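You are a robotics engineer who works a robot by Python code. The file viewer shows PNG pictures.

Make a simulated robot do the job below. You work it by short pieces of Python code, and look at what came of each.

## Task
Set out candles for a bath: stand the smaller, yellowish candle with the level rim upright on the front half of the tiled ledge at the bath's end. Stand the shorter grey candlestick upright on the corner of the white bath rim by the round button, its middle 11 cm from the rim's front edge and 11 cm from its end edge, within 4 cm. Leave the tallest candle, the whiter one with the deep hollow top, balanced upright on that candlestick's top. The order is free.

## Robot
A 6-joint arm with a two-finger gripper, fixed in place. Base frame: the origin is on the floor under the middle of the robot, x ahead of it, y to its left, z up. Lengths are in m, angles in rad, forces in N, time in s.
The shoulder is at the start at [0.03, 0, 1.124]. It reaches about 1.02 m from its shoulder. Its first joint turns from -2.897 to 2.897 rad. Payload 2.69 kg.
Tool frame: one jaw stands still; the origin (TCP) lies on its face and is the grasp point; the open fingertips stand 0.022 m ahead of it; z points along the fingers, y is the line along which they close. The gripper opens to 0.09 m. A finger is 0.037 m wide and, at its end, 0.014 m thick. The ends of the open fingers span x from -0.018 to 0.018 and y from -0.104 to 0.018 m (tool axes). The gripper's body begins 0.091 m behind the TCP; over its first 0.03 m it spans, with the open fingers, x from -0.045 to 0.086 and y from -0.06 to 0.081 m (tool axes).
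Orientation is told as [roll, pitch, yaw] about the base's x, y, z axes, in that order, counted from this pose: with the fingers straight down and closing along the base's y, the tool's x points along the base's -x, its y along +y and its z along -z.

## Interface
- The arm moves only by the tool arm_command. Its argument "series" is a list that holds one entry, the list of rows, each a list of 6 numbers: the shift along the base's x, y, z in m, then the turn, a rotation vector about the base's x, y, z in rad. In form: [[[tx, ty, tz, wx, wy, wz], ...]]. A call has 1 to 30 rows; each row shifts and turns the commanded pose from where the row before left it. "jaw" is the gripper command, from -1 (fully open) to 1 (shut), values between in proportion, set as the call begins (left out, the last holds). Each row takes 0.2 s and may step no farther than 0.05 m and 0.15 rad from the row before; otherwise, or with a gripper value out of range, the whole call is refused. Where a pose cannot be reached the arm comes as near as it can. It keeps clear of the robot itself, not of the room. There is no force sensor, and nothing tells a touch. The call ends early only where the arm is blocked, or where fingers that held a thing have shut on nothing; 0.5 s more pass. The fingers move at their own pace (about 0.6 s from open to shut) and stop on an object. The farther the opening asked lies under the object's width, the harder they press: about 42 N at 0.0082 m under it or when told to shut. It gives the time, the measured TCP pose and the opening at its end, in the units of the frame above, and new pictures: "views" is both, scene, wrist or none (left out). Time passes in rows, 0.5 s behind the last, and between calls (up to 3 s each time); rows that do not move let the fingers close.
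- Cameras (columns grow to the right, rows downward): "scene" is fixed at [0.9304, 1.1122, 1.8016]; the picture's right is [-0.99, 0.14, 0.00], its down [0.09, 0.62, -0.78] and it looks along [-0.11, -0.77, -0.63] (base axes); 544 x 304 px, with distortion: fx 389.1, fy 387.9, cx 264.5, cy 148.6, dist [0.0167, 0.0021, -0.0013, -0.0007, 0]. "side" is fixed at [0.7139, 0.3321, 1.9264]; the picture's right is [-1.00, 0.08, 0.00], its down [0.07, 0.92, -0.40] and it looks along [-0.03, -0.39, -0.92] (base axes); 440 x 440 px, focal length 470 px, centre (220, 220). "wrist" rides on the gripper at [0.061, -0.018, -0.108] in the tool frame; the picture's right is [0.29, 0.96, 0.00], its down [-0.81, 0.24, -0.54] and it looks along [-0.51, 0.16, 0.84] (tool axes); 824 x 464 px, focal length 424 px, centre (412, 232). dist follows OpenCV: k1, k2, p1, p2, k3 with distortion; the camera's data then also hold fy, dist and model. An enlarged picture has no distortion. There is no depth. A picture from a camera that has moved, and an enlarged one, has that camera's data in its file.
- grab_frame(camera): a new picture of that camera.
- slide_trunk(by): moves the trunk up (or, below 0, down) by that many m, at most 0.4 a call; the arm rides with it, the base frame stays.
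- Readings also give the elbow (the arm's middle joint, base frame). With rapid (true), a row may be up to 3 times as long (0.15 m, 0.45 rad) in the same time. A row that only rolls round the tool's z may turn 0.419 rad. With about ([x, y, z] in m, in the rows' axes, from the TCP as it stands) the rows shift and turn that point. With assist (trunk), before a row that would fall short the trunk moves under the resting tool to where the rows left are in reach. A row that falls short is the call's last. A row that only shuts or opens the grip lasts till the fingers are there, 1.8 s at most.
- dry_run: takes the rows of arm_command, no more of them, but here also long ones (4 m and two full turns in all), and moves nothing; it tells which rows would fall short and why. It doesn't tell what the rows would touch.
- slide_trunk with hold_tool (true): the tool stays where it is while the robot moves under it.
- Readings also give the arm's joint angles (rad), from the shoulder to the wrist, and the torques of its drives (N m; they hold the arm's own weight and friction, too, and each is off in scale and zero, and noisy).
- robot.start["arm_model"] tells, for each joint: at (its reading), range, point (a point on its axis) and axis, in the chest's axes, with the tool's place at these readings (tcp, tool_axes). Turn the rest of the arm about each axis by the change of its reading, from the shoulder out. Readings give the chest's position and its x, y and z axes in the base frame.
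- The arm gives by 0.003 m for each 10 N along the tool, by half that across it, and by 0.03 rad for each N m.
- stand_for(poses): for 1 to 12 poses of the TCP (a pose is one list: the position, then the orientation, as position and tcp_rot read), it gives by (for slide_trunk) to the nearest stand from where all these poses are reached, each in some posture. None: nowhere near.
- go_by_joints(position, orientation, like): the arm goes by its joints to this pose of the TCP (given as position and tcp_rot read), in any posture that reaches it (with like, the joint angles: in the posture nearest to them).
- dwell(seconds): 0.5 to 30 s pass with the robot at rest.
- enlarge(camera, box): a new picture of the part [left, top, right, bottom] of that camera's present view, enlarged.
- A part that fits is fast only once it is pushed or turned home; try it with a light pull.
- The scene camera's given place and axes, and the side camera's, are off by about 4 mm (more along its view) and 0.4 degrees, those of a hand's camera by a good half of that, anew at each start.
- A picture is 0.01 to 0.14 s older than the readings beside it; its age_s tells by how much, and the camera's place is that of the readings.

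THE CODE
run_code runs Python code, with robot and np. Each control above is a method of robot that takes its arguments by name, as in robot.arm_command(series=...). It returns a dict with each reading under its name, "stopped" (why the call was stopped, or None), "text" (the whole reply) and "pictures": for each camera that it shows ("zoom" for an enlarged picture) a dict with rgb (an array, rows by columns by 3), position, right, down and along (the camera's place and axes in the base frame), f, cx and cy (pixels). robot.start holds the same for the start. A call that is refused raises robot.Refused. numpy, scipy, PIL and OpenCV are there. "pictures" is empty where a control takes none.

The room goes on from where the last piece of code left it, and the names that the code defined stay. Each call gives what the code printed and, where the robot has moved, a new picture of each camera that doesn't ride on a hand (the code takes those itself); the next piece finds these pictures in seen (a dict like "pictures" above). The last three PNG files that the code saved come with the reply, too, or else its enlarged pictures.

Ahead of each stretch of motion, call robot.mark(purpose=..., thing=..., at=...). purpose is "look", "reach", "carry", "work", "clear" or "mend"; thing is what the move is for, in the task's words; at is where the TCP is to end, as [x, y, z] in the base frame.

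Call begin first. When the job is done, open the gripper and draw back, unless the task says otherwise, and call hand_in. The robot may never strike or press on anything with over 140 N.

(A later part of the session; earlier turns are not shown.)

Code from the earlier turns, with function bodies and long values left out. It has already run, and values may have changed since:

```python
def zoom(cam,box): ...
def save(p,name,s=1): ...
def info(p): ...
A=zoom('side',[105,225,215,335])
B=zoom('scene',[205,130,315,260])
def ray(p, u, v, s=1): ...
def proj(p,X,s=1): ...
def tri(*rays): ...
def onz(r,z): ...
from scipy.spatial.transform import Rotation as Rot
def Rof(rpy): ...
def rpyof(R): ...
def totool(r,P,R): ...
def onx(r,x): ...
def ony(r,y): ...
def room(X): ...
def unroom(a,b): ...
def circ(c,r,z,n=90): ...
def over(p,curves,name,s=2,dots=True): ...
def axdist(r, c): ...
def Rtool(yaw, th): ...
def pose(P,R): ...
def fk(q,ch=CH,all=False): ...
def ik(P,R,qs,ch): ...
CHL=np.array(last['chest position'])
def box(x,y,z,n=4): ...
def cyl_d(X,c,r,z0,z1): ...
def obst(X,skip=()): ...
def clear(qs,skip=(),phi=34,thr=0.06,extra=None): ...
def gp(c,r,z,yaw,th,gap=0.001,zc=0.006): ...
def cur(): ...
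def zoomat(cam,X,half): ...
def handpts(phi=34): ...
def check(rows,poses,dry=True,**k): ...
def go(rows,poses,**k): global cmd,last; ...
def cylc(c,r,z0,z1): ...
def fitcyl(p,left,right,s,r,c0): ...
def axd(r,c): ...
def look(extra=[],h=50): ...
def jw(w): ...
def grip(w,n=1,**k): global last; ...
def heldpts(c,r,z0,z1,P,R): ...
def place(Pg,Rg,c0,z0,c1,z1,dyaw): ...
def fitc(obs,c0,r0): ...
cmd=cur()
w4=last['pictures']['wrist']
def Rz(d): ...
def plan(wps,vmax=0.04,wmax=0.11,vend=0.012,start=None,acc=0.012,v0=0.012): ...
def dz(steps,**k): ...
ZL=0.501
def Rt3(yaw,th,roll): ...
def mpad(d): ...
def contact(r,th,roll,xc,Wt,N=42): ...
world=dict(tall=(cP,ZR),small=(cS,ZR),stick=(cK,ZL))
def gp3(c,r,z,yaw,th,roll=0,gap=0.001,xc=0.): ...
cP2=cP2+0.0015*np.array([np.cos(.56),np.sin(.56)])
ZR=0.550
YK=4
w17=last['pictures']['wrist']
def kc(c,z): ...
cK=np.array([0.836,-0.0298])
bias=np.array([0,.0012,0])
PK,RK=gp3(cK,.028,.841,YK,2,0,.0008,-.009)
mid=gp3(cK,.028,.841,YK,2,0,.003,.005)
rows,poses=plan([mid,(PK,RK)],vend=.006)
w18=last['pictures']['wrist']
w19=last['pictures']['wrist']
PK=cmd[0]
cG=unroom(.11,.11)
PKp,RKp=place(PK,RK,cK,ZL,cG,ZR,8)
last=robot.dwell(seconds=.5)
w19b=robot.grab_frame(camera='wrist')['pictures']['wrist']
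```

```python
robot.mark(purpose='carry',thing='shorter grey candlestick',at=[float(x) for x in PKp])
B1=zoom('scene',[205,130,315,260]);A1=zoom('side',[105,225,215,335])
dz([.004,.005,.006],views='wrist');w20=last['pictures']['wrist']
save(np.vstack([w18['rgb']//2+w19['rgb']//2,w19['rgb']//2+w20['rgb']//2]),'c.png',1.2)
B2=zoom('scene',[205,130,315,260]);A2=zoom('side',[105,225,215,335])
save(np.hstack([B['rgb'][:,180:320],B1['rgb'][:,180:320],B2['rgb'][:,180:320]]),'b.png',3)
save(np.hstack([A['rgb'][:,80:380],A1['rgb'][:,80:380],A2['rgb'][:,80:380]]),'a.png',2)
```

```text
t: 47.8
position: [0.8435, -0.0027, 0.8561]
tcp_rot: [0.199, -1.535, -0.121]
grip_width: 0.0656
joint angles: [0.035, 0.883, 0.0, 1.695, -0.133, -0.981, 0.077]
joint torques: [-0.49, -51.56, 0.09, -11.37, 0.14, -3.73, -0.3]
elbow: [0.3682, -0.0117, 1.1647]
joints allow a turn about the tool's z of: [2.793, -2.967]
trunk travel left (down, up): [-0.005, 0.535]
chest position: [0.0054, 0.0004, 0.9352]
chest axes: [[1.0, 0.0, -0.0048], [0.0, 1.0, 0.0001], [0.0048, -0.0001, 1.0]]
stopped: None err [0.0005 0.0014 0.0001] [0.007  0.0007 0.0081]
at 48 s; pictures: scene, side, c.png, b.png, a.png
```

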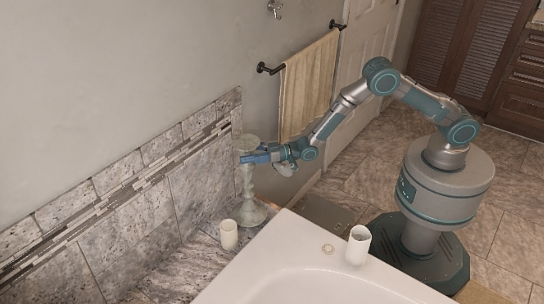

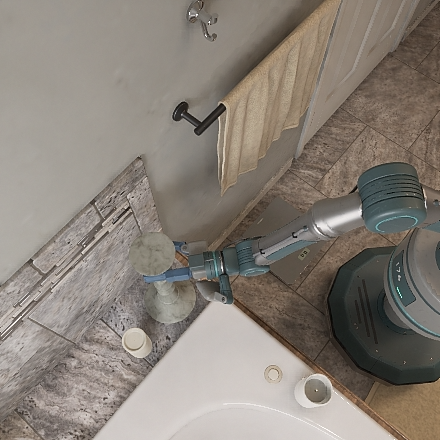

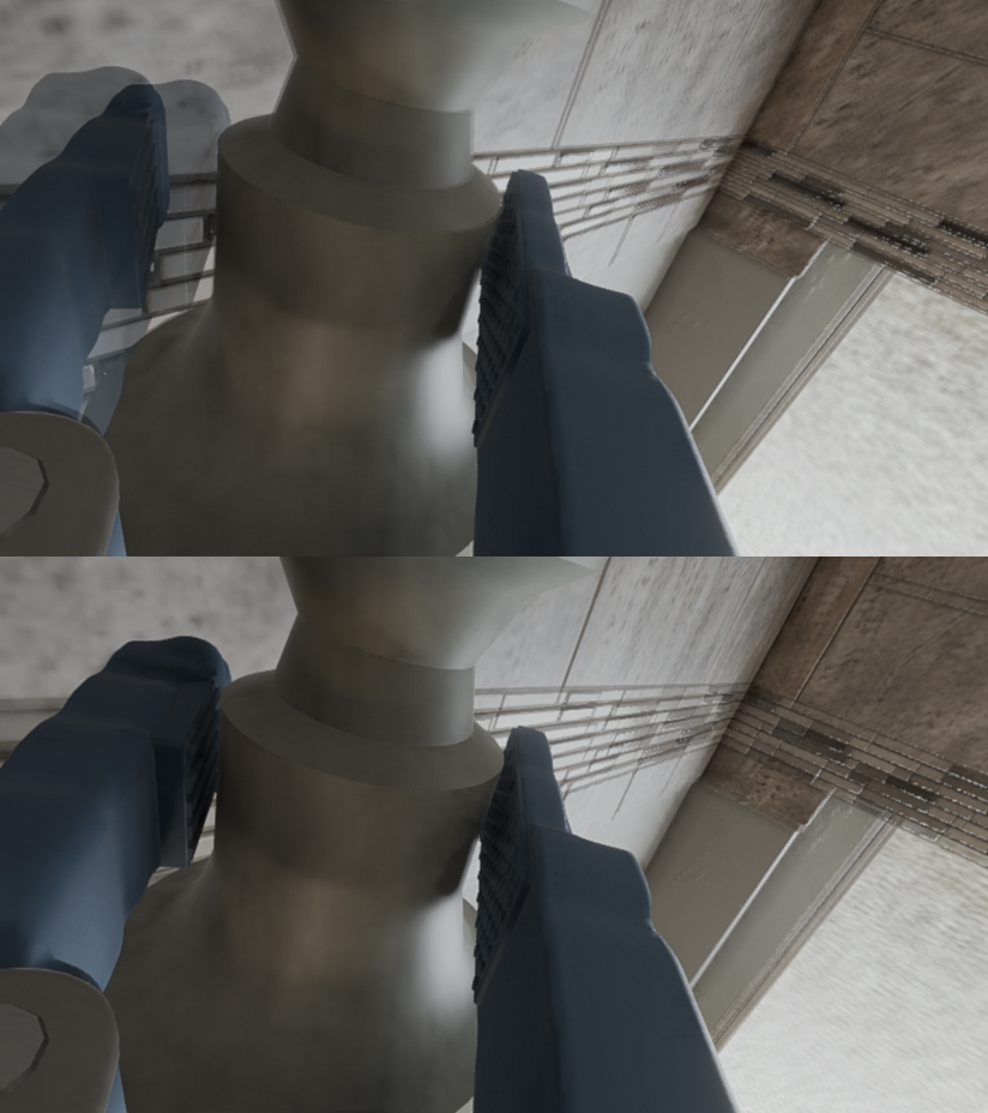

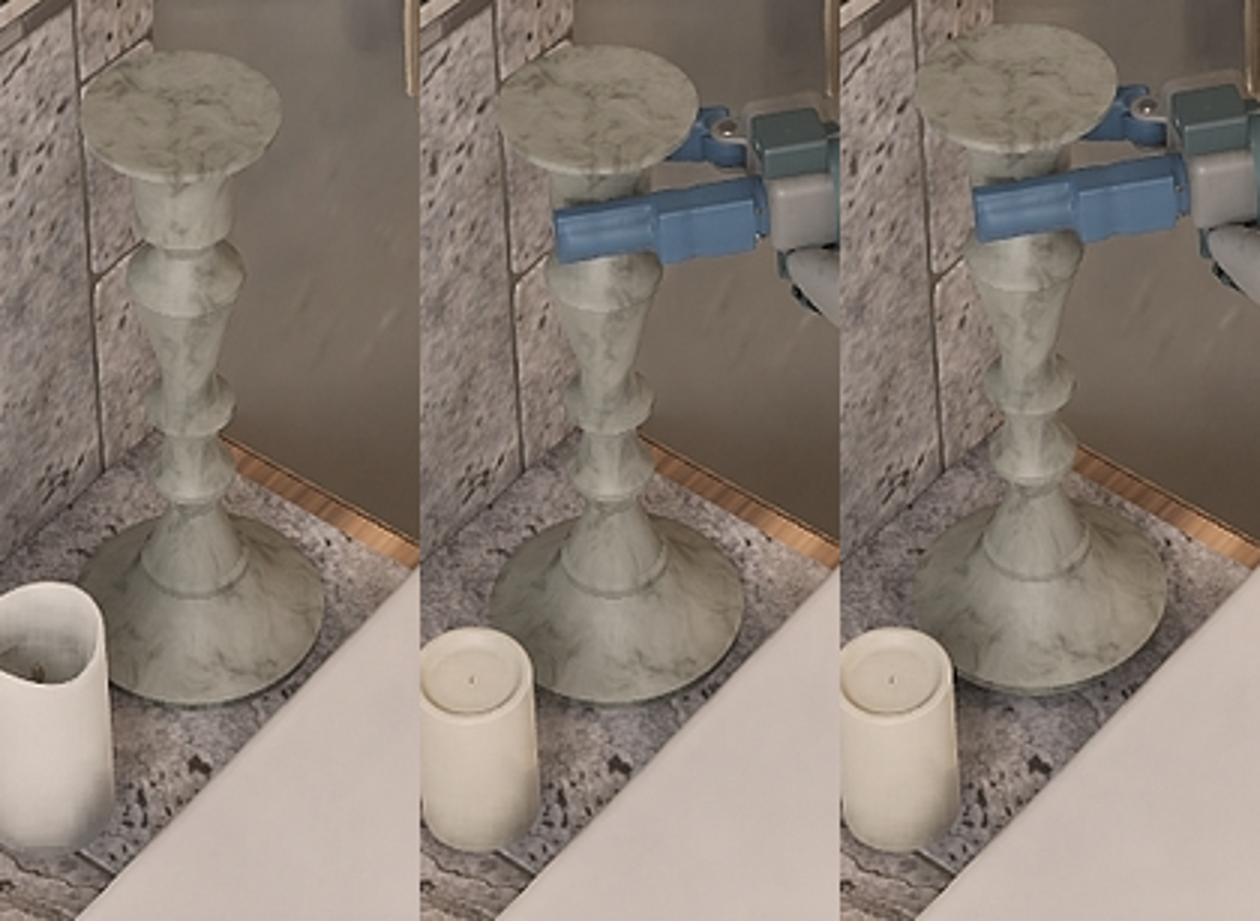

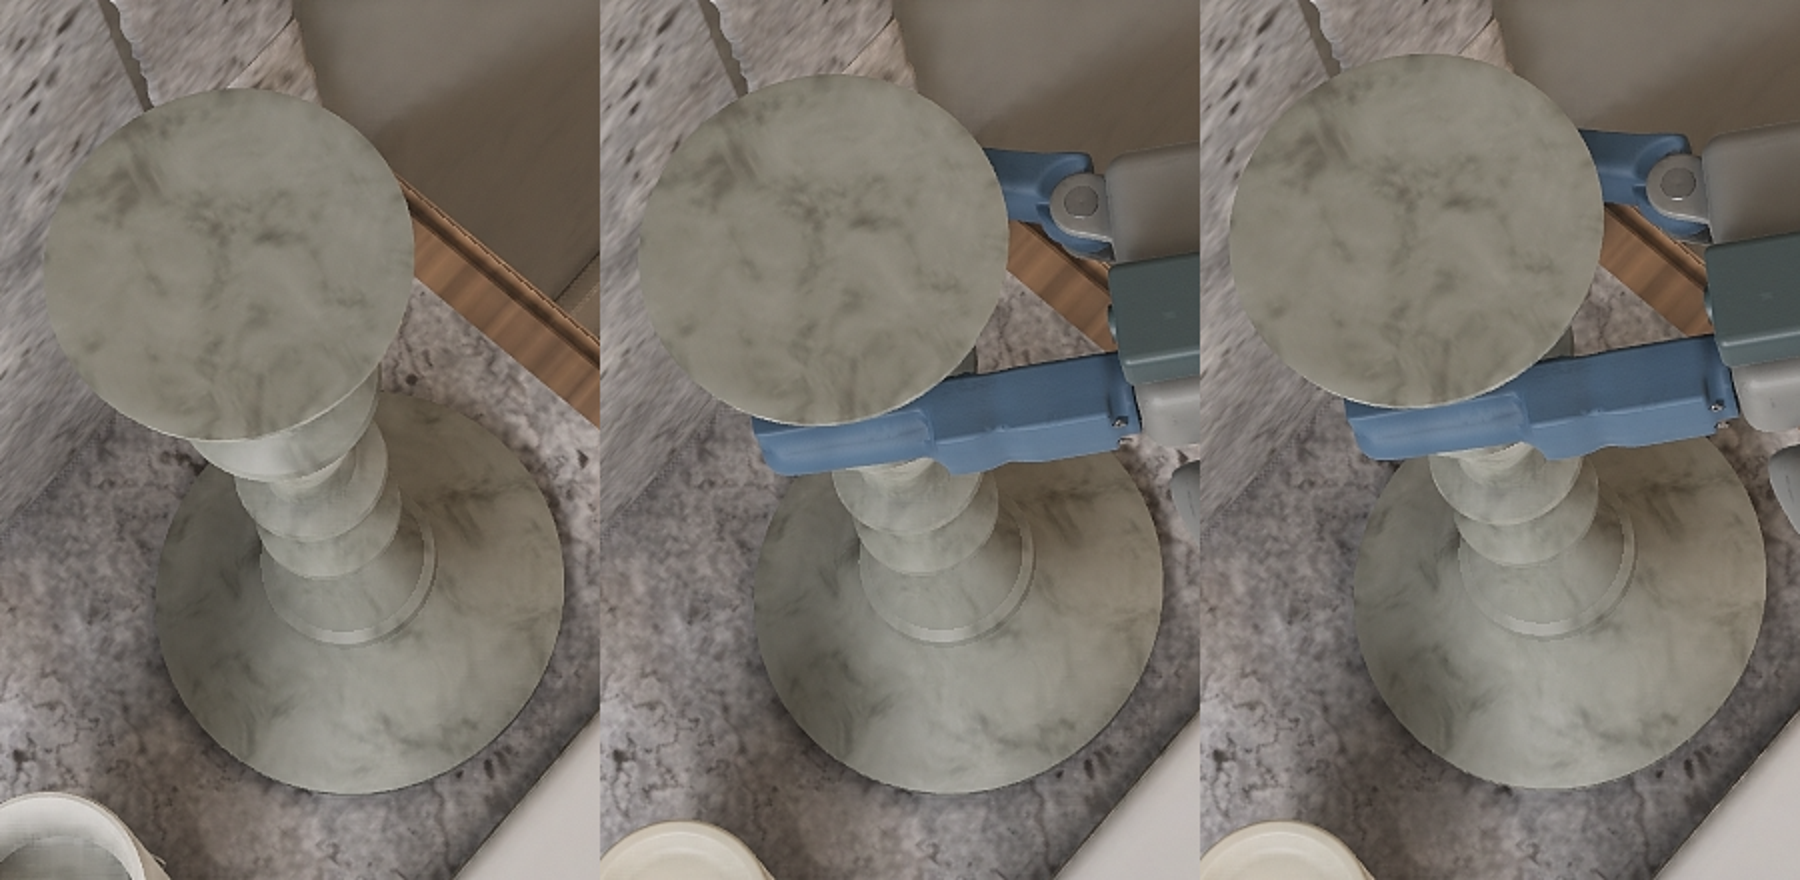

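```python
cG=unroom(.11,.11)+[-.001,0]
cKh=cK+[.001,-.003]
Rc=Rot.from_euler('xy',[-.7,-.3],degrees=True).as_matrix()
PKp,RKp=place(PK,Rc@RK,cKh,ZL,cG,ZR,8)
hK=heldpts(cK,.078,ZL,ZL+.01,PK,RK)
wps=[(PK+[-.006,0,.058],RK),(PK+[-.04,.028,.074],Rz(2)@Rc@RK),(PKp+[.022,-.024,.022],Rz(-1)@RKp),(PKp+[0,0,.008],RKp)]
rows,poses=plan(wps,vmax=.025,acc=.004,vend=.004,v0=.007);check(rows,poses,skip=('stick',),extra=hK,phi=18)
robot.mark(purpose='carry',thing='shorter grey candlestick',at=[float(x) for x in PKp])
go(rows,poses,views='wrist');w21=last['pictures']['wrist']
edges=[np.c_[np.array([unroom(a,0) for a in np.linspace(0,.3,40)]),np.full(40,.535)],np.c_[np.array([unroom(0,a) for a in np.linspace(0,.3,40)]),np.full(40,.535)]]
goalc=[circ(unroom(.11,.11),.078,.552),circ(unroom(.11,.11),.053,.941)]
def lookK():
    a=zoom('side',[165,265,295,395]);b=zoom('scene',[240,130,340,265])
    over(a,edges+goalc,'a.png');over(b,edges+goalc,'b.png',2.6);return a,b
a21,b21=lookK();save(w21['rgb']//2+w20['rgb']//2,'c.png')
```

```text
17 rows; ikerr 0.0 qend [-0.24  0.62  0.    2.16  0.03 -1.18 -0.02] maxdq [0.03 0.04 0.   0.06 0.02 0.03 0.01] q5 -1.18 -0.92
{('held', 'small'): (0.053, 1), ('held', 'wall'): (0.047, 0), ('held', 'rim'): (0.007, 17), ('held', 'ledge'): (0.015, 0)}
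every row is in reach
t: 52.2
position: [0.6875, 0.1538, 0.8985]
tcp_rot: [-0.376, -1.533, 0.586]
grip_width: 0.0656
joint angles: [-0.239, 0.611, 0.0, 2.173, 0.031, -1.182, -0.024]
joint torques: [-0.05, -41.91, 0.28, -9.26, -0.29, -3.62, -0.44]
elbow: [0.2892, 0.0628, 1.2454]
joints allow a turn about the tool's z of: [2.967, -2.967]
trunk travel left (down, up): [-0.005, 0.535]
chest position: [0.0028, 0.0001, 0.9355]
chest axes: [[1.0, 0.0, -0.0038], [0.0, 1.0, -0.0007], [0.0038, 0.0007, 1.0]]
stopped: None err [0.0004 0.002  0.0005] [-0.0023  0.0042  0.0008]
at 52 s; pictures: scene, side, a.png, b.png, c.png
```

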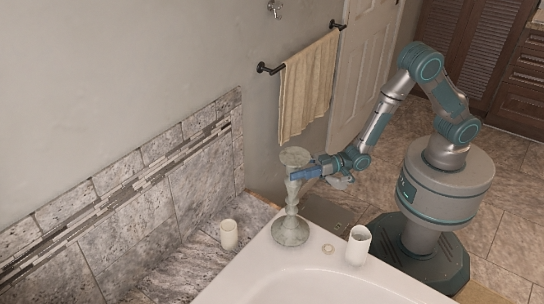

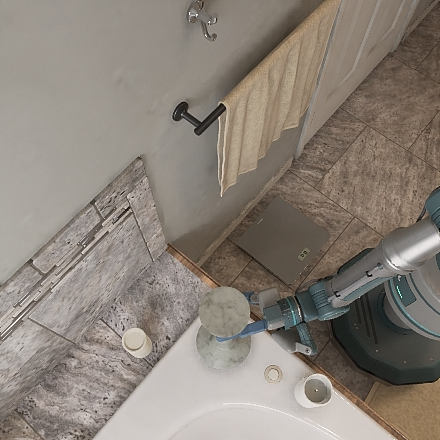

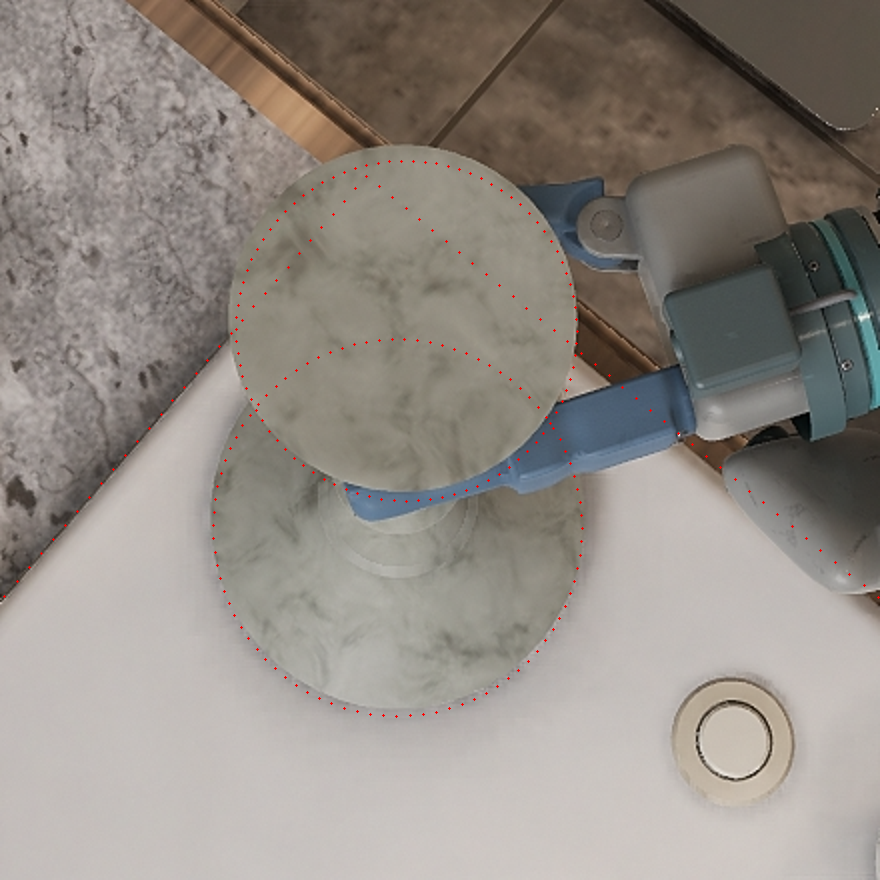

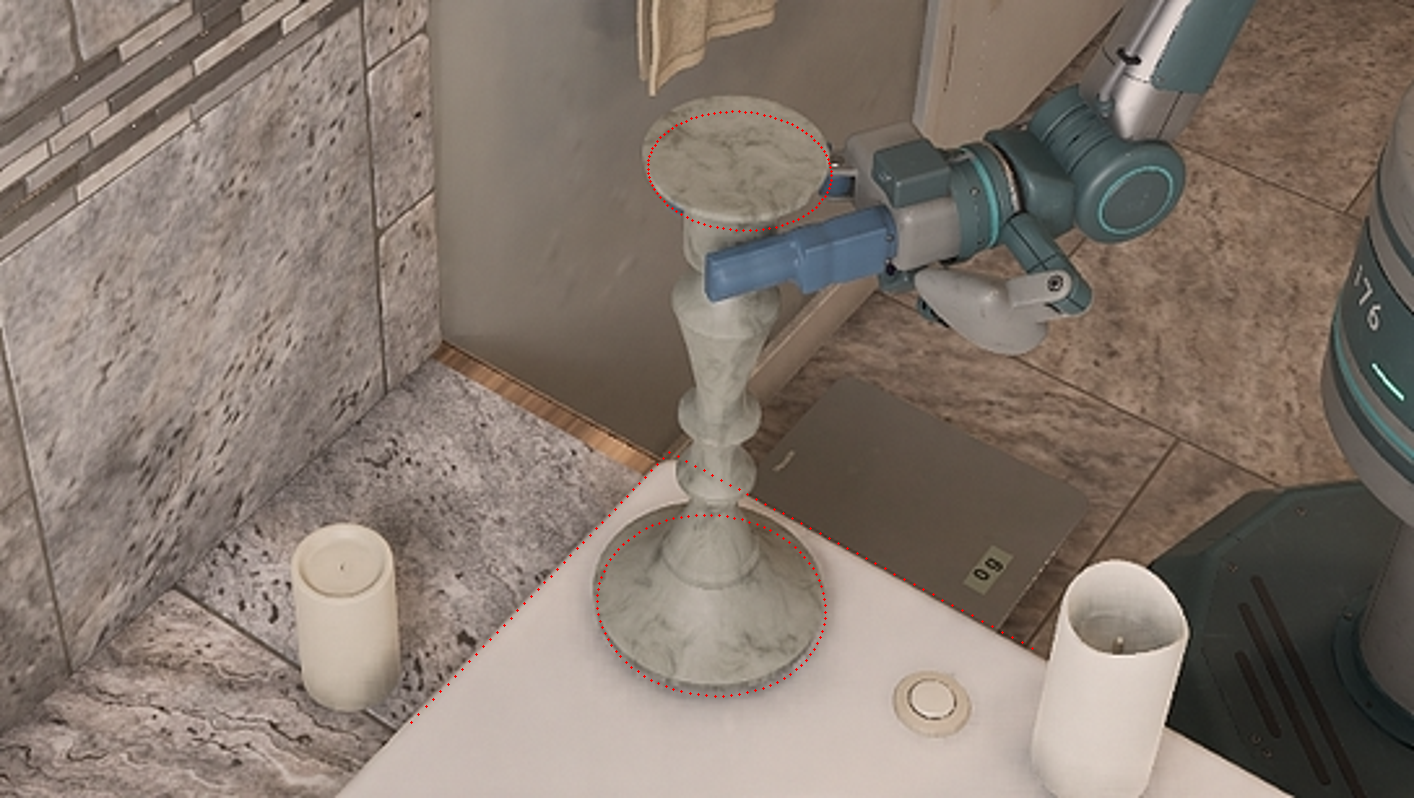

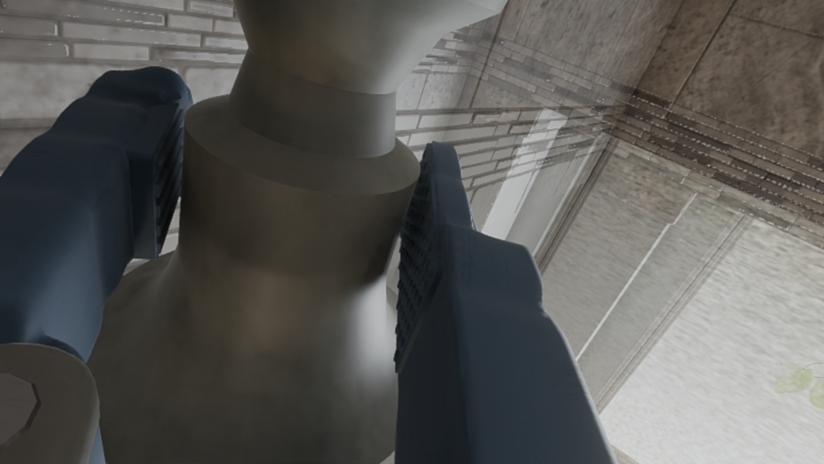

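```python
dz([-.004,-.003,-.002,-.0015])
for i in range(3):
    if last['joint torques'][5]>-2.1: break
    dz([-.0015])
a22,b22=lookK()
```

```text
t: 53.2
position: [0.6865, 0.1531, 0.8891]
tcp_rot: [-0.423, -1.537, 0.635]
grip_width: 0.0656
joint angles: [-0.239, 0.632, 0.0, 2.171, 0.03, -1.204, -0.024]
joint torques: [-0.63, -36.94, 0.04, -8.15, -0.28, -2.46, -0.36]
elbow: [0.2945, 0.0636, 1.2415]
joints allow a turn about the tool's z of: [2.967, -2.967]
trunk travel left (down, up): [-0.005, 0.535]
chest position: [0.0025, 0.0001, 0.9355]
chest axes: [[1.0, 0.0, -0.0035], [0.0, 1.0, -0.0007], [0.0035, 0.0007, 1.0]]
stopped: None err [-0.0006  0.0013  0.0016] [-0.0013  0.      0.0028]
t: 53.6
position: [0.6867, 0.1527, 0.8905]
tcp_rot: [-0.376, -1.535, 0.587]
grip_width: 0.0656
joint angles: [-0.237, 0.634, 0.0, 2.169, 0.028, -1.203, -0.023]
joint torques: [-0.29, -31.88, 0.09, -6.87, -0.25, -1.46, -0.33]
elbow: [0.2945, 0.0636, 1.2415]
joints allow a turn about the tool's z of: [2.967, -2.967]
trunk travel left (down, up): [-0.005, 0.535]
chest position: [0.003, 0.001, 0.9352]
chest axes: [[1.0, 0.0, -0.0028], [0.0, 1.0, -0.0005], [0.0028, 0.0005, 1.0]]
stopped: None err [-0.0004  0.0009  0.0045] [-0.0012  0.0026  0.0018]
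at 54 s; pictures: scene, side, a.png, b.png
```

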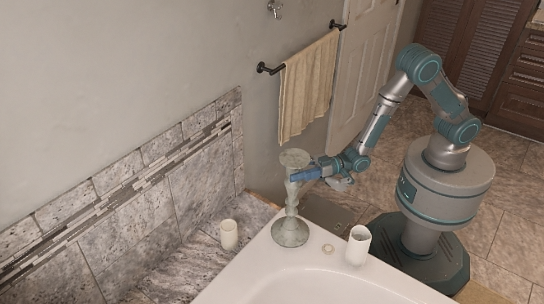

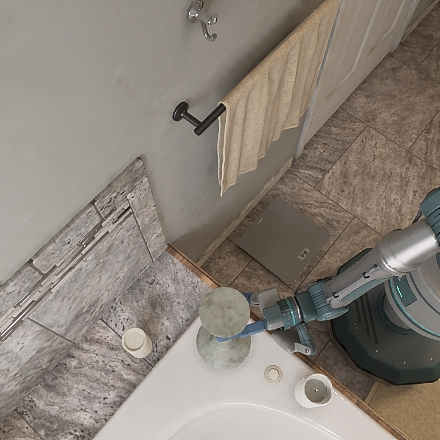

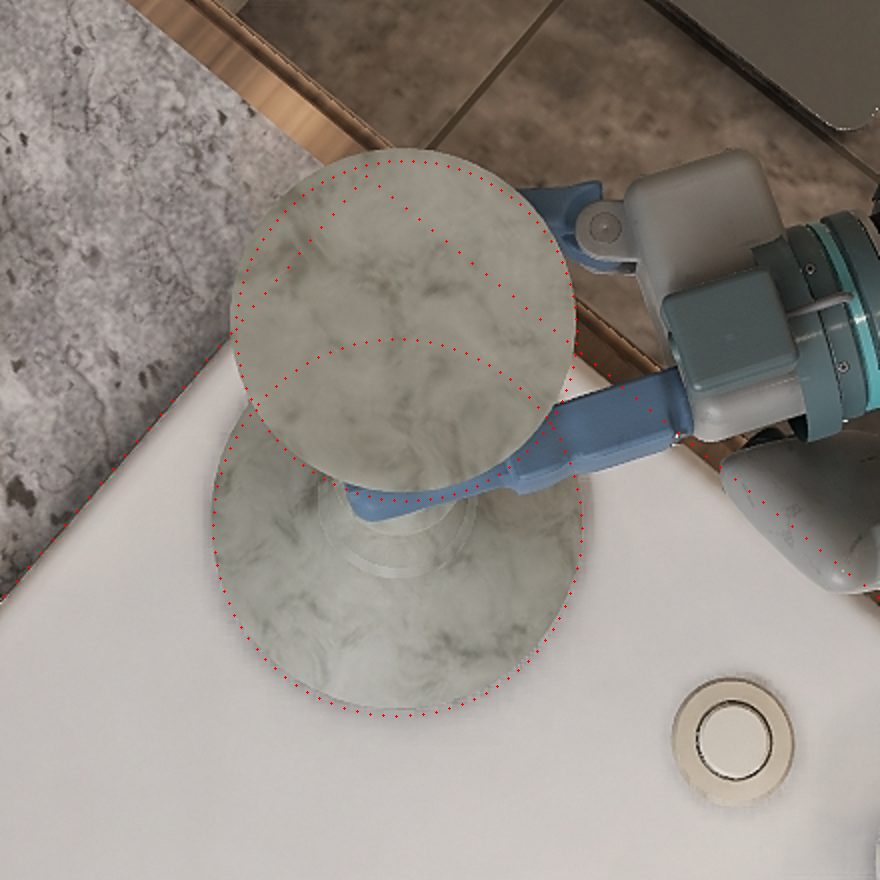

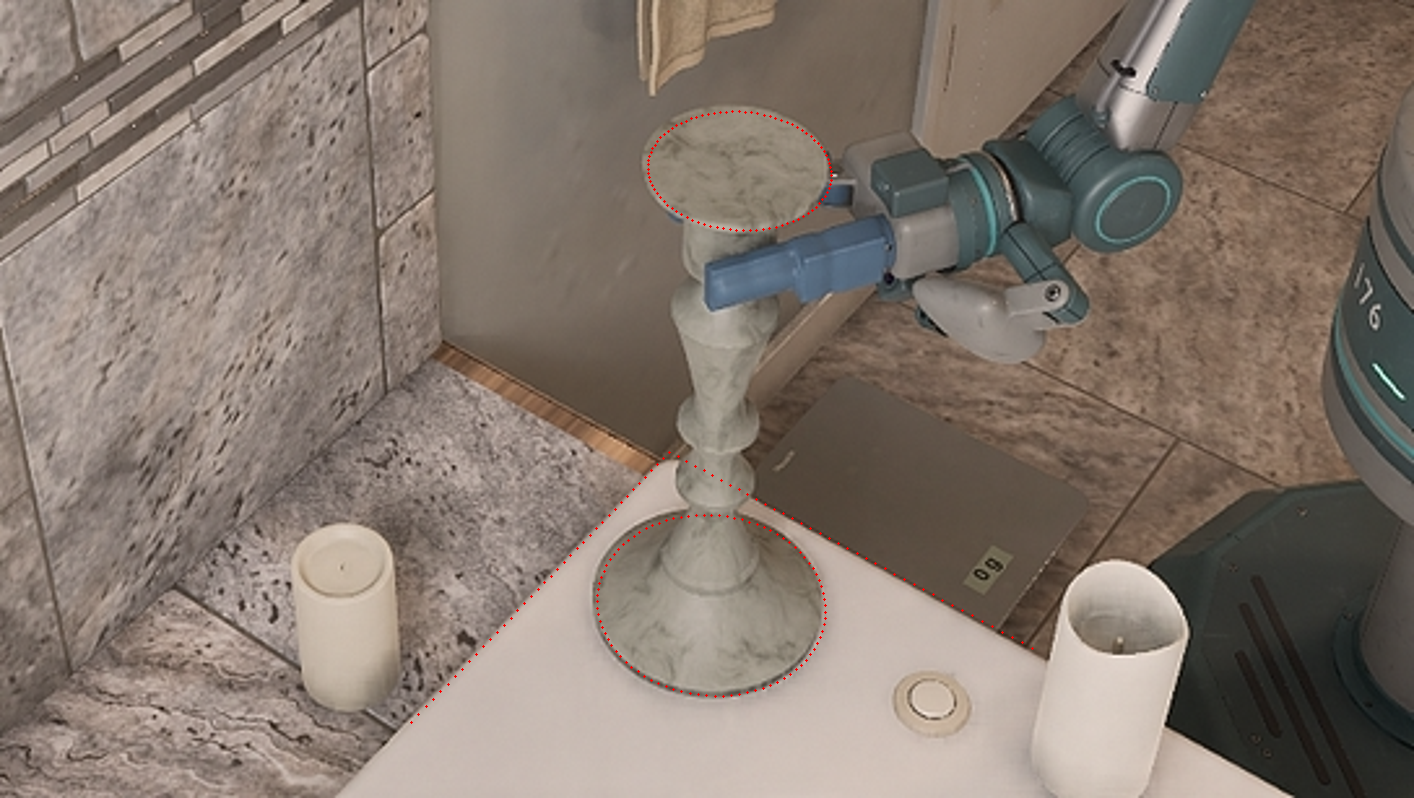

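```python
robot.mark(purpose='clear',thing='shorter grey candlestick',at=[0.61,0.145,0.87])
go([[0,.0005,0,0,0,0]],[(cmd[0]+[0,.0005,0],cmd[1])],jaw=-1,views='wrist');w23=last['pictures']['wrist']
cKn=np.array([.686,.121]);world['stick']=(cKn,ZR)
over(w23,kc(cKn,ZR),'c.png',1.5)
a23,b23=lookK()
for th in (6,10,14,19):
  for xc in (-.004,-.009):
    P,R=gp3(cP2,.038,ZR+.095,32,th,0,.001,xc);q,e=ik(P,R,[-.7,1,0,2.4,0,-1.5,0],CHL)
    print(th,xc,{k:float(v) for k,v in contact(.038,th,0,xc,5.5).items()},q.round(2),np.linalg.norm(fk(q,CHL,True)[2][5,:2]).round(3))
```

```text
t: 54.2
position: [0.6864, 0.1528, 0.8862]
tcp_rot: [-0.356, -1.537, 0.566]
grip_width: 0.0894
joint angles: [-0.239, 0.641, 0.0, 2.168, 0.03, -1.208, -0.023]
joint torques: [-0.66, -34.11, 0.15, -6.31, -0.03, -1.69, -0.11]
elbow: [0.2942, 0.0661, 1.2402]
joints allow a turn about the tool's z of: [2.967, -2.967]
trunk travel left (down, up): [-0.005, 0.535]
chest position: [0.0033, 0.0011, 0.9351]
chest axes: [[1.0, 0.0, -0.0031], [0.0, 1.0, -0.0006], [0.0031, 0.0006, 1.0]]
stopped: None err [-0.0007  0.0005  0.0002] [0.0005 0.0013 0.0008]
6 -0.004 {'yc': -0.038, 'close': 5.9, 'wedge': 28.3, 'hm': 0.0168, 'hf': 0.0156, 'need': 0.265, 'low': -0.0772} [-0.71  1.24  0.    2.3   0.16 -1.86  0.06] 0.311
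6 -0.009 {'yc': -0.038, 'close': 3.7, 'wedge': 30.0, 'hm': 0.0174, 'hf': 0.0161, 'need': 0.281, 'low': -0.0772} [-0.71  1.23  0.    2.29  0.15 -1.84  0.06] 0.316
10 -0.004 {'yc': -0.038, 'close': 5.4, 'wedge': 28.6, 'hm': 0.0185, 'hf': 0.0161, 'need': 0.273, 'low': -0.0681} [-0.71  1.19  0.    2.33  0.15 -1.77  0.06] 0.313
10 -0.009 {'yc': -0.038, 'close': 3.1, 'wedge': 29.4, 'hm': 0.0194, 'hf': 0.017, 'need': 0.28, 'low': -0.0681} [-0.71  1.19  0.    2.32  0.15 -1.75  0.05] 0.318
14 -0.004 {'yc': -0.038, 'close': 4.8, 'wedge': 30.0, 'hm': 0.0204, 'hf': 0.0167, 'need': 0.292, 'low': -0.0588} [-0.71  1.14  0.    2.35  0.15 -1.67  0.05] 0.316
14 -0.009 {'yc': -0.038, 'close': 2.5, 'wedge': 27.1, 'hm': 0.0213, 'hf': 0.0179, 'need': 0.265, 'low': -0.0588} [-0.7   1.14  0.    2.34  0.14 -1.66  0.05] 0.321
19 -0.004 {'yc': -0.038, 'close': 3.9, 'wedge': 31.5, 'hm': 0.0232, 'hf': 0.0176, 'need': 0.316, 'low': -0.0467} [-0.7   1.08  0.    2.37  0.14 -1.55  0.04] 0.322
19 -0.009 {'yc': -0.038, 'close': 1.7, 'wedge': 24.2, 'hm': 0.0236, 'hf': 0.0192, 'need': 0.247, 'low': -0.0467} [-0.7   1.08  0.    2.36  0.14 -1.53  0.04] 0.327
at 54 s; pictures: scene, side, c.png, a.png, b.png
```

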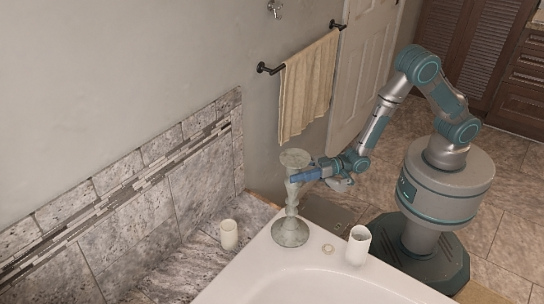

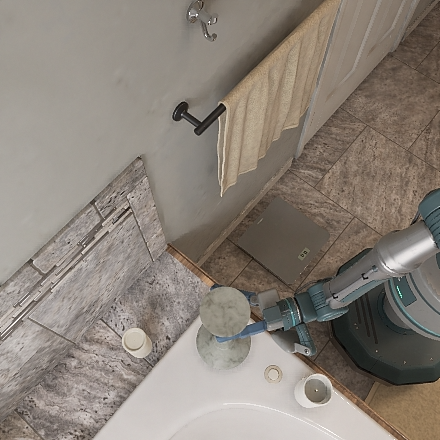

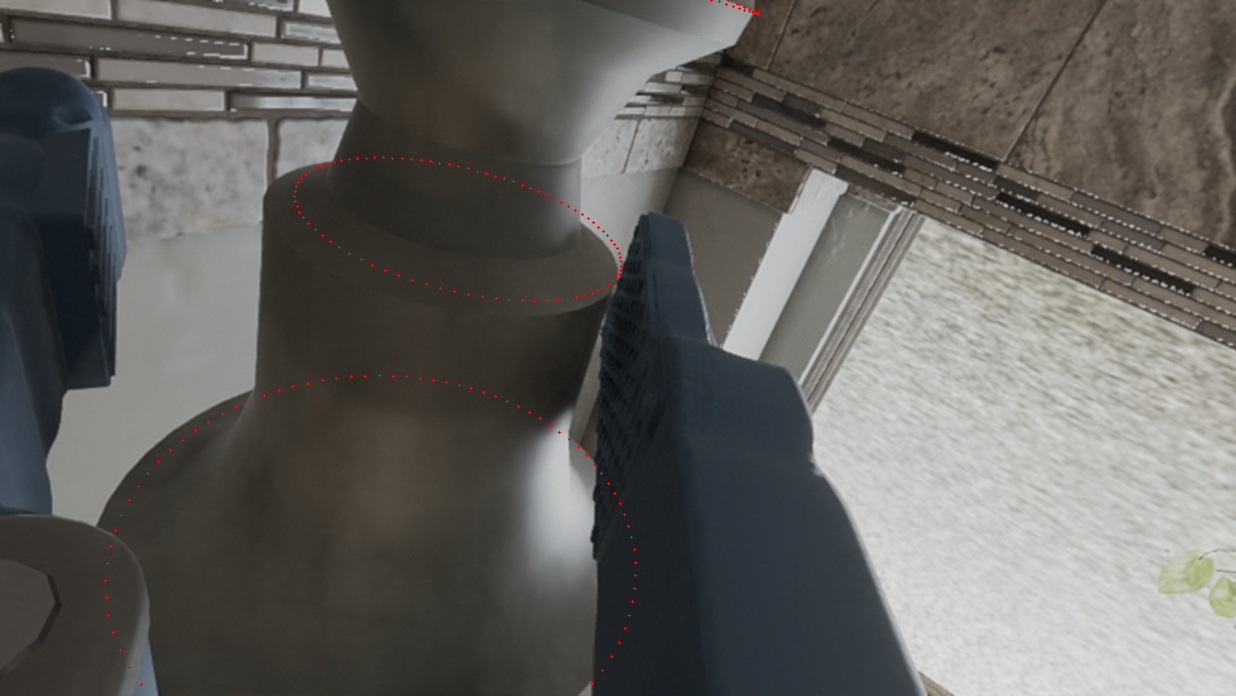

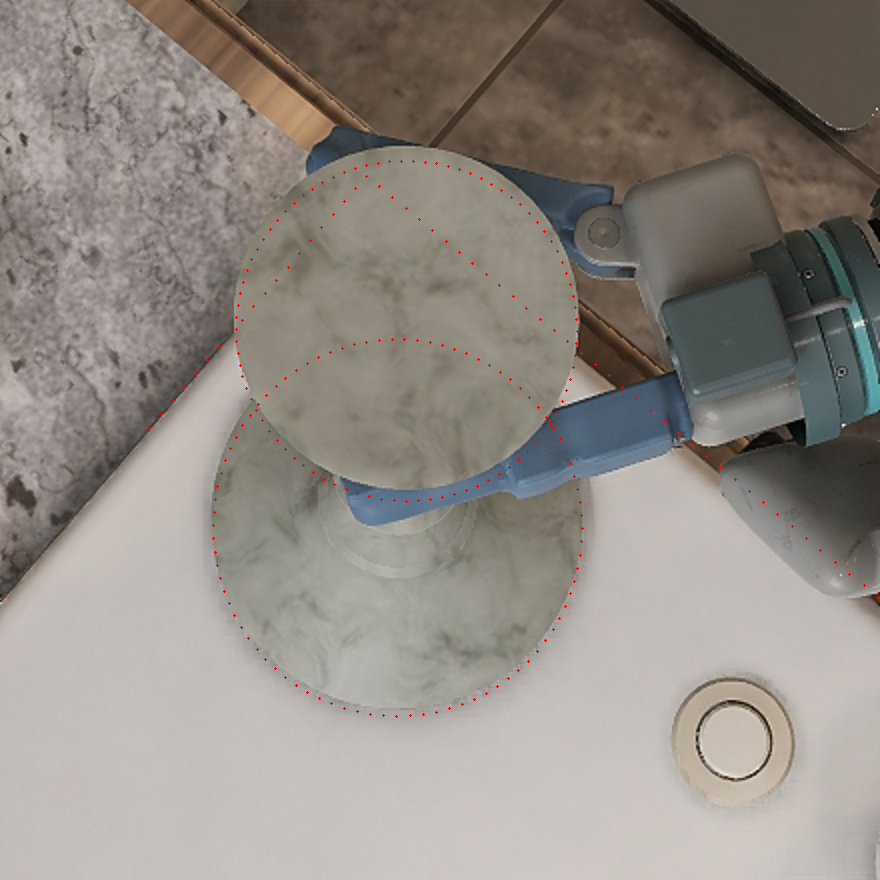

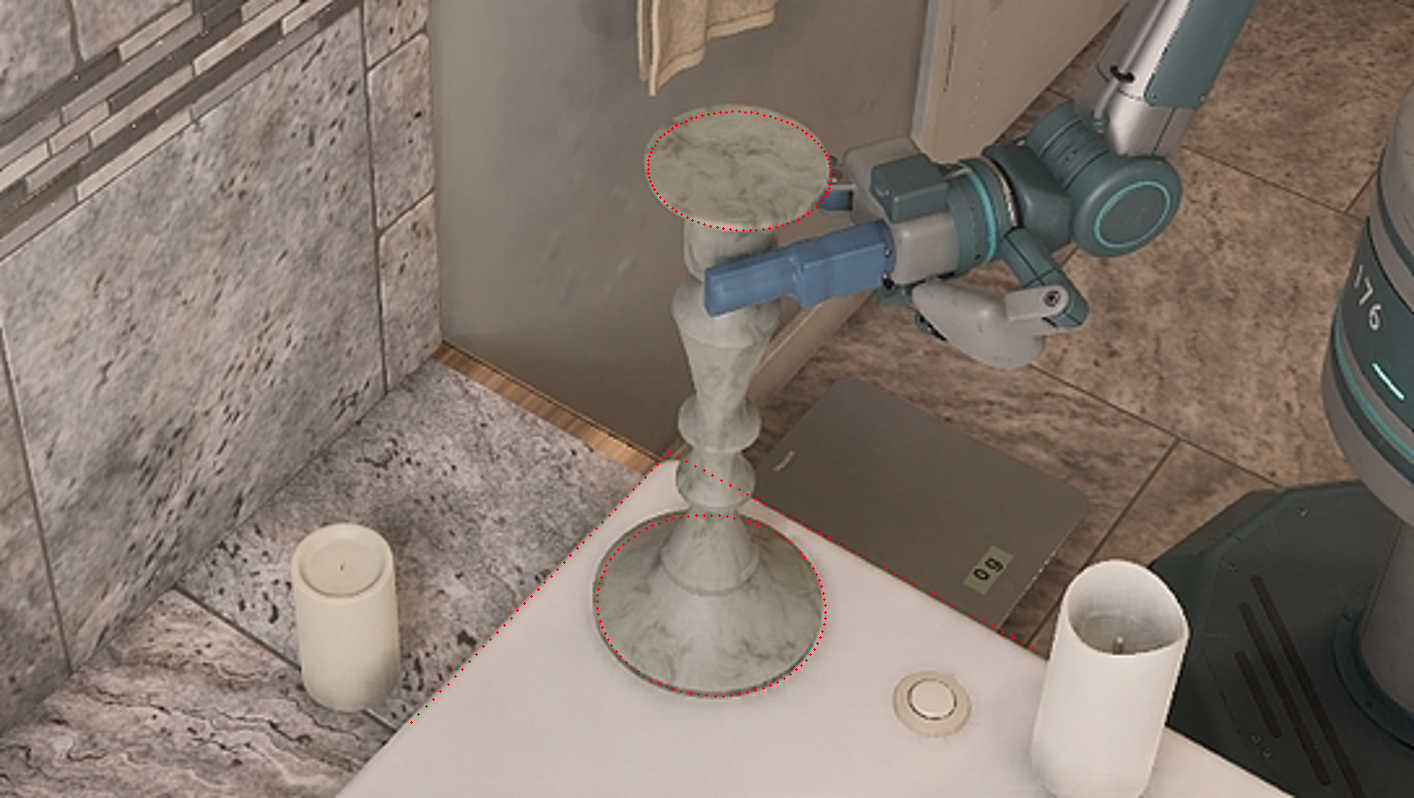

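```python
cKn=np.array([.6845,.1195]);world['stick']=(cKn,ZR)
f12=np.array([np.cos(.21),np.sin(.21),0]);l12=np.array([-np.sin(.21),np.cos(.21),0])
PT2,RT2=gp3(cP2,.038,ZR+.104,32,18,1,.0008,-.006)
preT=gp3(cP2,.038,ZR+.15,32,18,1,.005,.018)
wps=[(cmd[0]-f12*.02+l12*.004,cmd[1]),(cmd[0]-f12*.075+l12*.012+[0,0,-.015],Rt3(14,6,0)),(np.array([.535,.215,.80]),Rt3(22,14,1)),(np.array([.452,.292,.76]),Rt3(30,18,1)),gp3(cP2,.038,ZR+.18,32,18,1,.005,.018),preT]
rows,poses=plan(wps,v0=.01,acc=.01);check(rows,poses)
```

```text
14 rows; ikerr 0.0 qend [-0.73  0.94  0.    2.5   0.16 -1.55  0.07] maxdq [0.08 0.07 0.   0.09 0.04 0.06 0.02] q5 -1.55 -1.21
{('fix', 'tall'): (0.005, 12), ('fix', 'stick'): (0.002, 0), ('mov', 'tall'): (0.014, 14), ('mov', 'stick'): (0.019, 0), ('body', 'stick'): (0.026, 0)}
every row is in reach
at 54 s; pictures: scene, side
```

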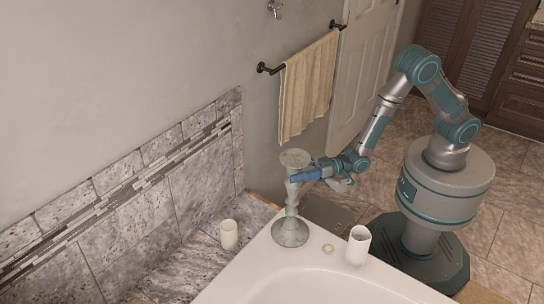

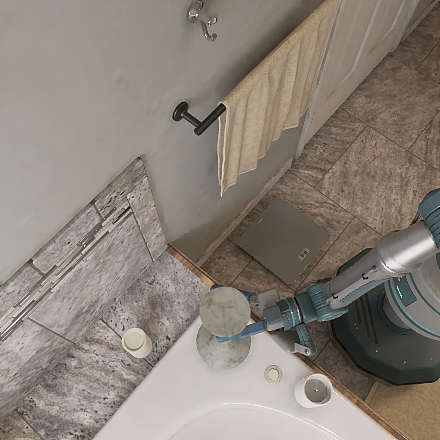

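```python
preT=gp3(cP2,.038,ZR+.145,32,18,1,.008,.018)
wps=[(cmd[0]-f12*.02+l12*.004,cmd[1]),(cmd[0]-f12*.075+l12*.012+[0,0,-.015],Rt3(14,6,0)),(np.array([.535,.215,.815]),Rt3(22,14,1)),gp3(cP2,.038,ZR+.218,31,19,1,.005,.008),preT]
rows,poses=plan(wps,v0=.01,acc=.01,vend=.008);check(rows,poses)
print([round(float(obst(handpts()['fix']@R.T+P)['tall'].min()),3) for P,R in poses])
ok=robot.dry_run(series=[rows])['text'].startswith('every')
if ok:
    robot.mark(purpose='reach',thing='tallest candle',at=[float(x) for x in PT2])
    go(rows,poses,views='wrist');w24=last['pictures']['wrist']
    s24,c24=look([],60);over(w24,cylc(cP2,.038,.65,.697),'c.png',1.5)
```

```text
15 rows; ikerr 0.0 qend [-0.74  0.96  0.    2.5   0.17 -1.56  0.07] maxdq [0.09 0.09 0.   0.09 0.05 0.08 0.02] q5 -1.56 -1.21
{('fix', 'tall'): (0.008, 15), ('fix', 'stick'): (0.002, 0), ('mov', 'tall'): (0.011, 14), ('mov', 'stick'): (0.019, 0), ('body', 'stick'): (0.026, 0)}
every row is in reach
[0.215, 0.21, 0.203, 0.193, 0.178, 0.149, 0.119, 0.094, 0.074, 0.065, 0.054, 0.033, 0.011, 0.009, 0.009, 0.008]
t: 57.6
position: [0.4237, 0.3082, 0.6955]
tcp_rot: [0.057, -1.255, 0.497]
grip_width: 0.0894
joint angles: [-0.752, 0.953, 0.0, 2.508, 0.185, -1.573, 0.08]
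joint torques: [0.1, -31.47, 0.18, -1.2, 0.03, -1.39, -0.03]
elbow: [0.2877, 0.2411, 1.1416]
joints allow a turn about the tool's z of: [2.793, -2.967]
trunk travel left (down, up): [-0.005, 0.535]
chest position: [0.0025, 0.0014, 0.9346]
chest axes: [[1.0, 0.0, -0.0023], [0.0, 1.0, -0.0017], [0.0023, 0.0017, 1.0]]
stopped: None err [-0.0022  0.0007  0.0005] [ 0.0003  0.0015 -0.0019]
at 58 s; pictures: scene, side, a.png, b.png, c.png
```

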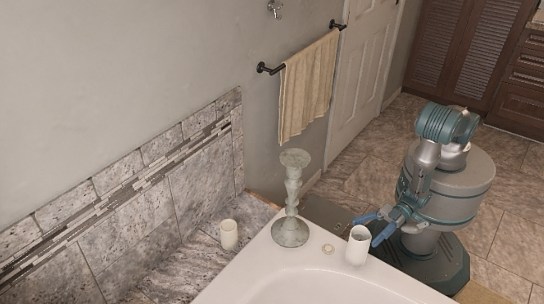

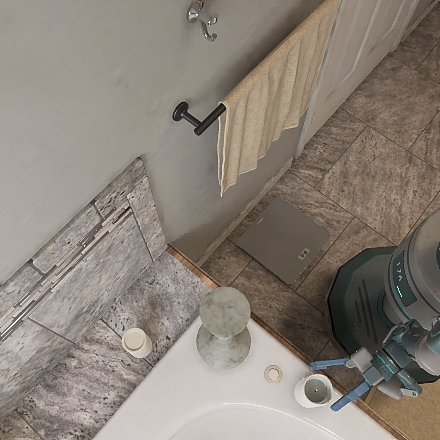

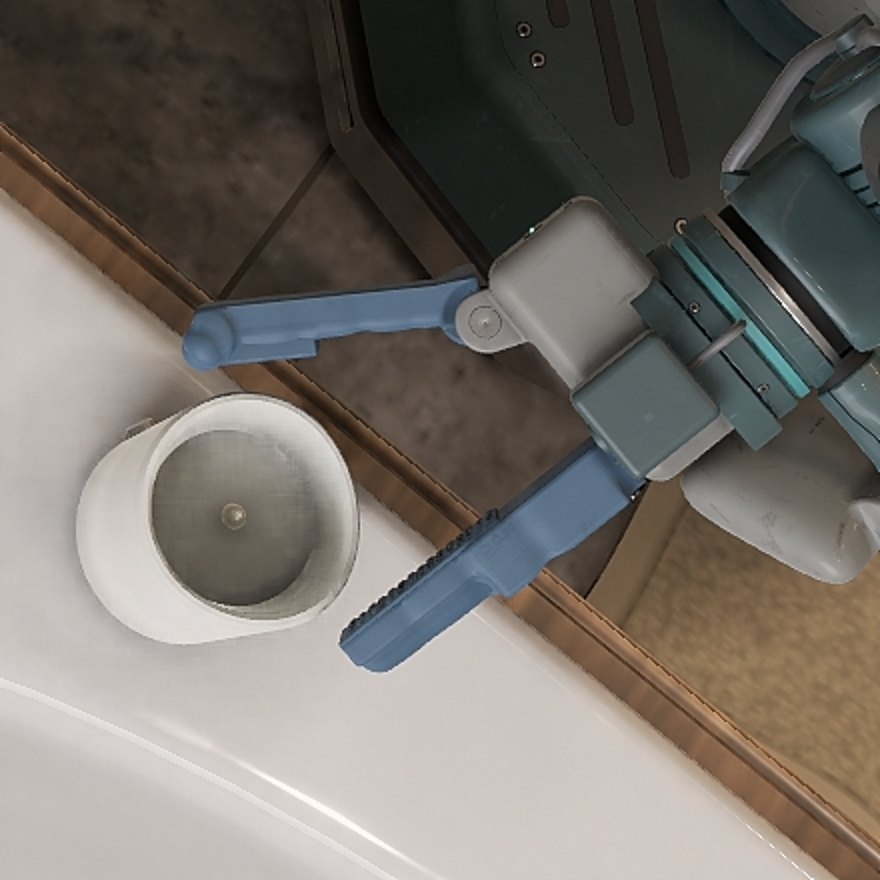

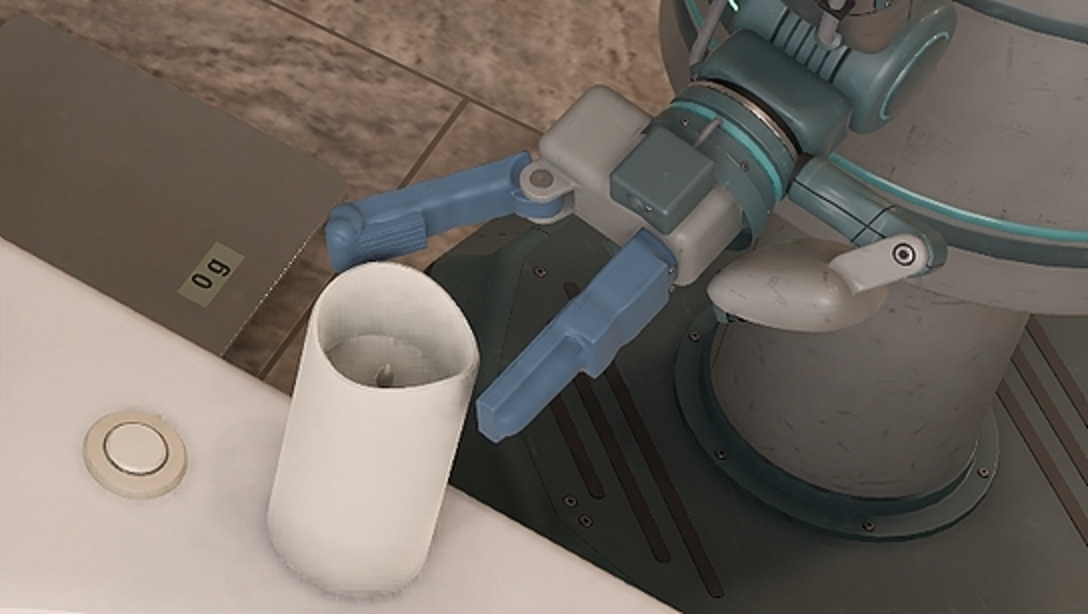

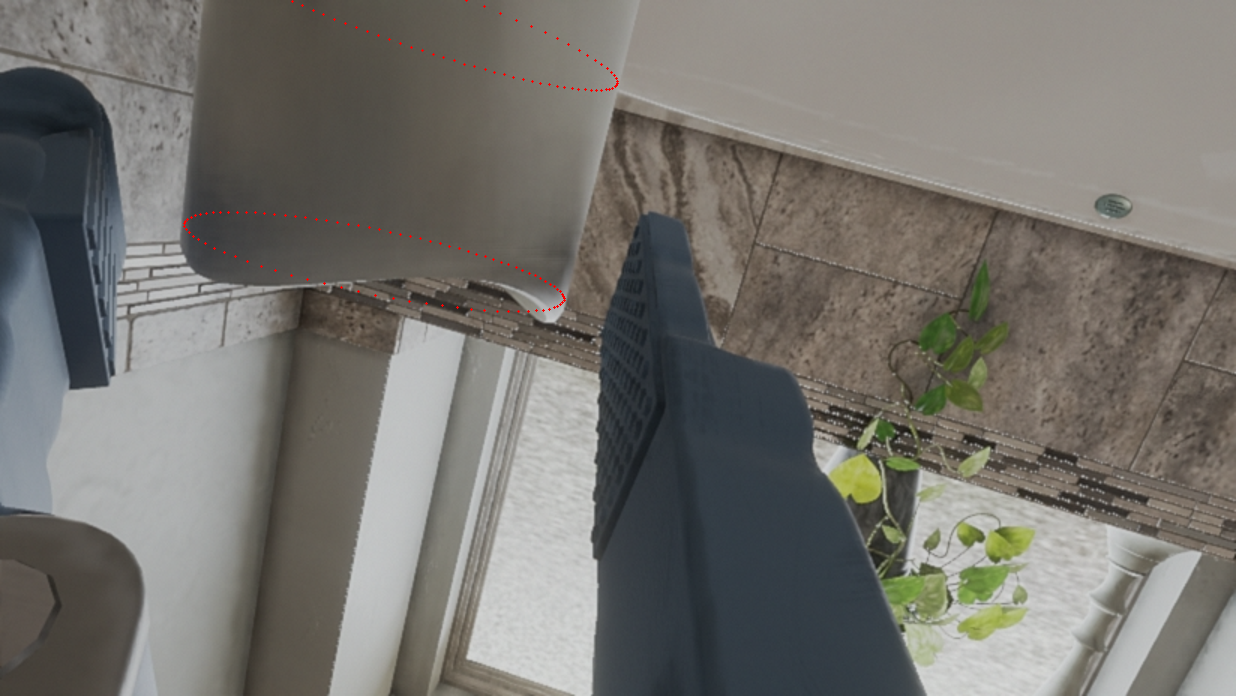

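```python
PT2,RT2=gp3(cP2,.038,ZR+.104,32,18,1,.0002,-.007)
mid=gp3(cP2,.038,ZR+.113,32,18,1,.0025,.0)
rows,poses=plan([mid,(PT2,RT2)],vend=.006);check(rows,poses)
robot.mark(purpose='reach',thing='tallest candle',at=[float(x) for x in PT2])
go(rows,poses,views='wrist');w25=last['pictures']['wrist']
s25,c25=look([],50);save(np.vstack([w25['rgb'],w4['rgb']]),'c.png',1.1)
```

```text
4 rows; ikerr 0.0 qend [-0.7   1.07  0.    2.38  0.14 -1.55  0.06] maxdq [0.02 0.05 0.   0.05 0.02 0.01 0.01] q5 -1.57 -1.55
{('fix', 'tall'): (0.0, 4), ('mov', 'tall'): (0.003, 4), ('body', 'tall'): (0.034, 4)}
every row is in reach
t: 58.8
position: [0.4481, 0.3142, 0.655]
tcp_rot: [0.057, -1.253, 0.496]
grip_width: 0.0894
joint angles: [-0.71, 1.061, 0.0, 2.389, 0.145, -1.564, 0.066]
joint torques: [-0.98, -33.63, 0.1, -1.13, 0.24, -1.44, 0.01]
elbow: [0.3117, 0.2433, 1.097]
joints allow a turn about the tool's z of: [2.793, -2.967]
trunk travel left (down, up): [-0.005, 0.535]
chest position: [0.0026, 0.0014, 0.9346]
chest axes: [[1.0, 0.0, -0.0025], [0.0, 1.0, -0.0017], [0.0025, 0.0017, 1.0]]
stopped: None err [-0.0031  0.      0.001 ] [-0.0006  0.0033 -0.0029]
at 59 s; pictures: scene, side, a.png, b.png, c.png
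```

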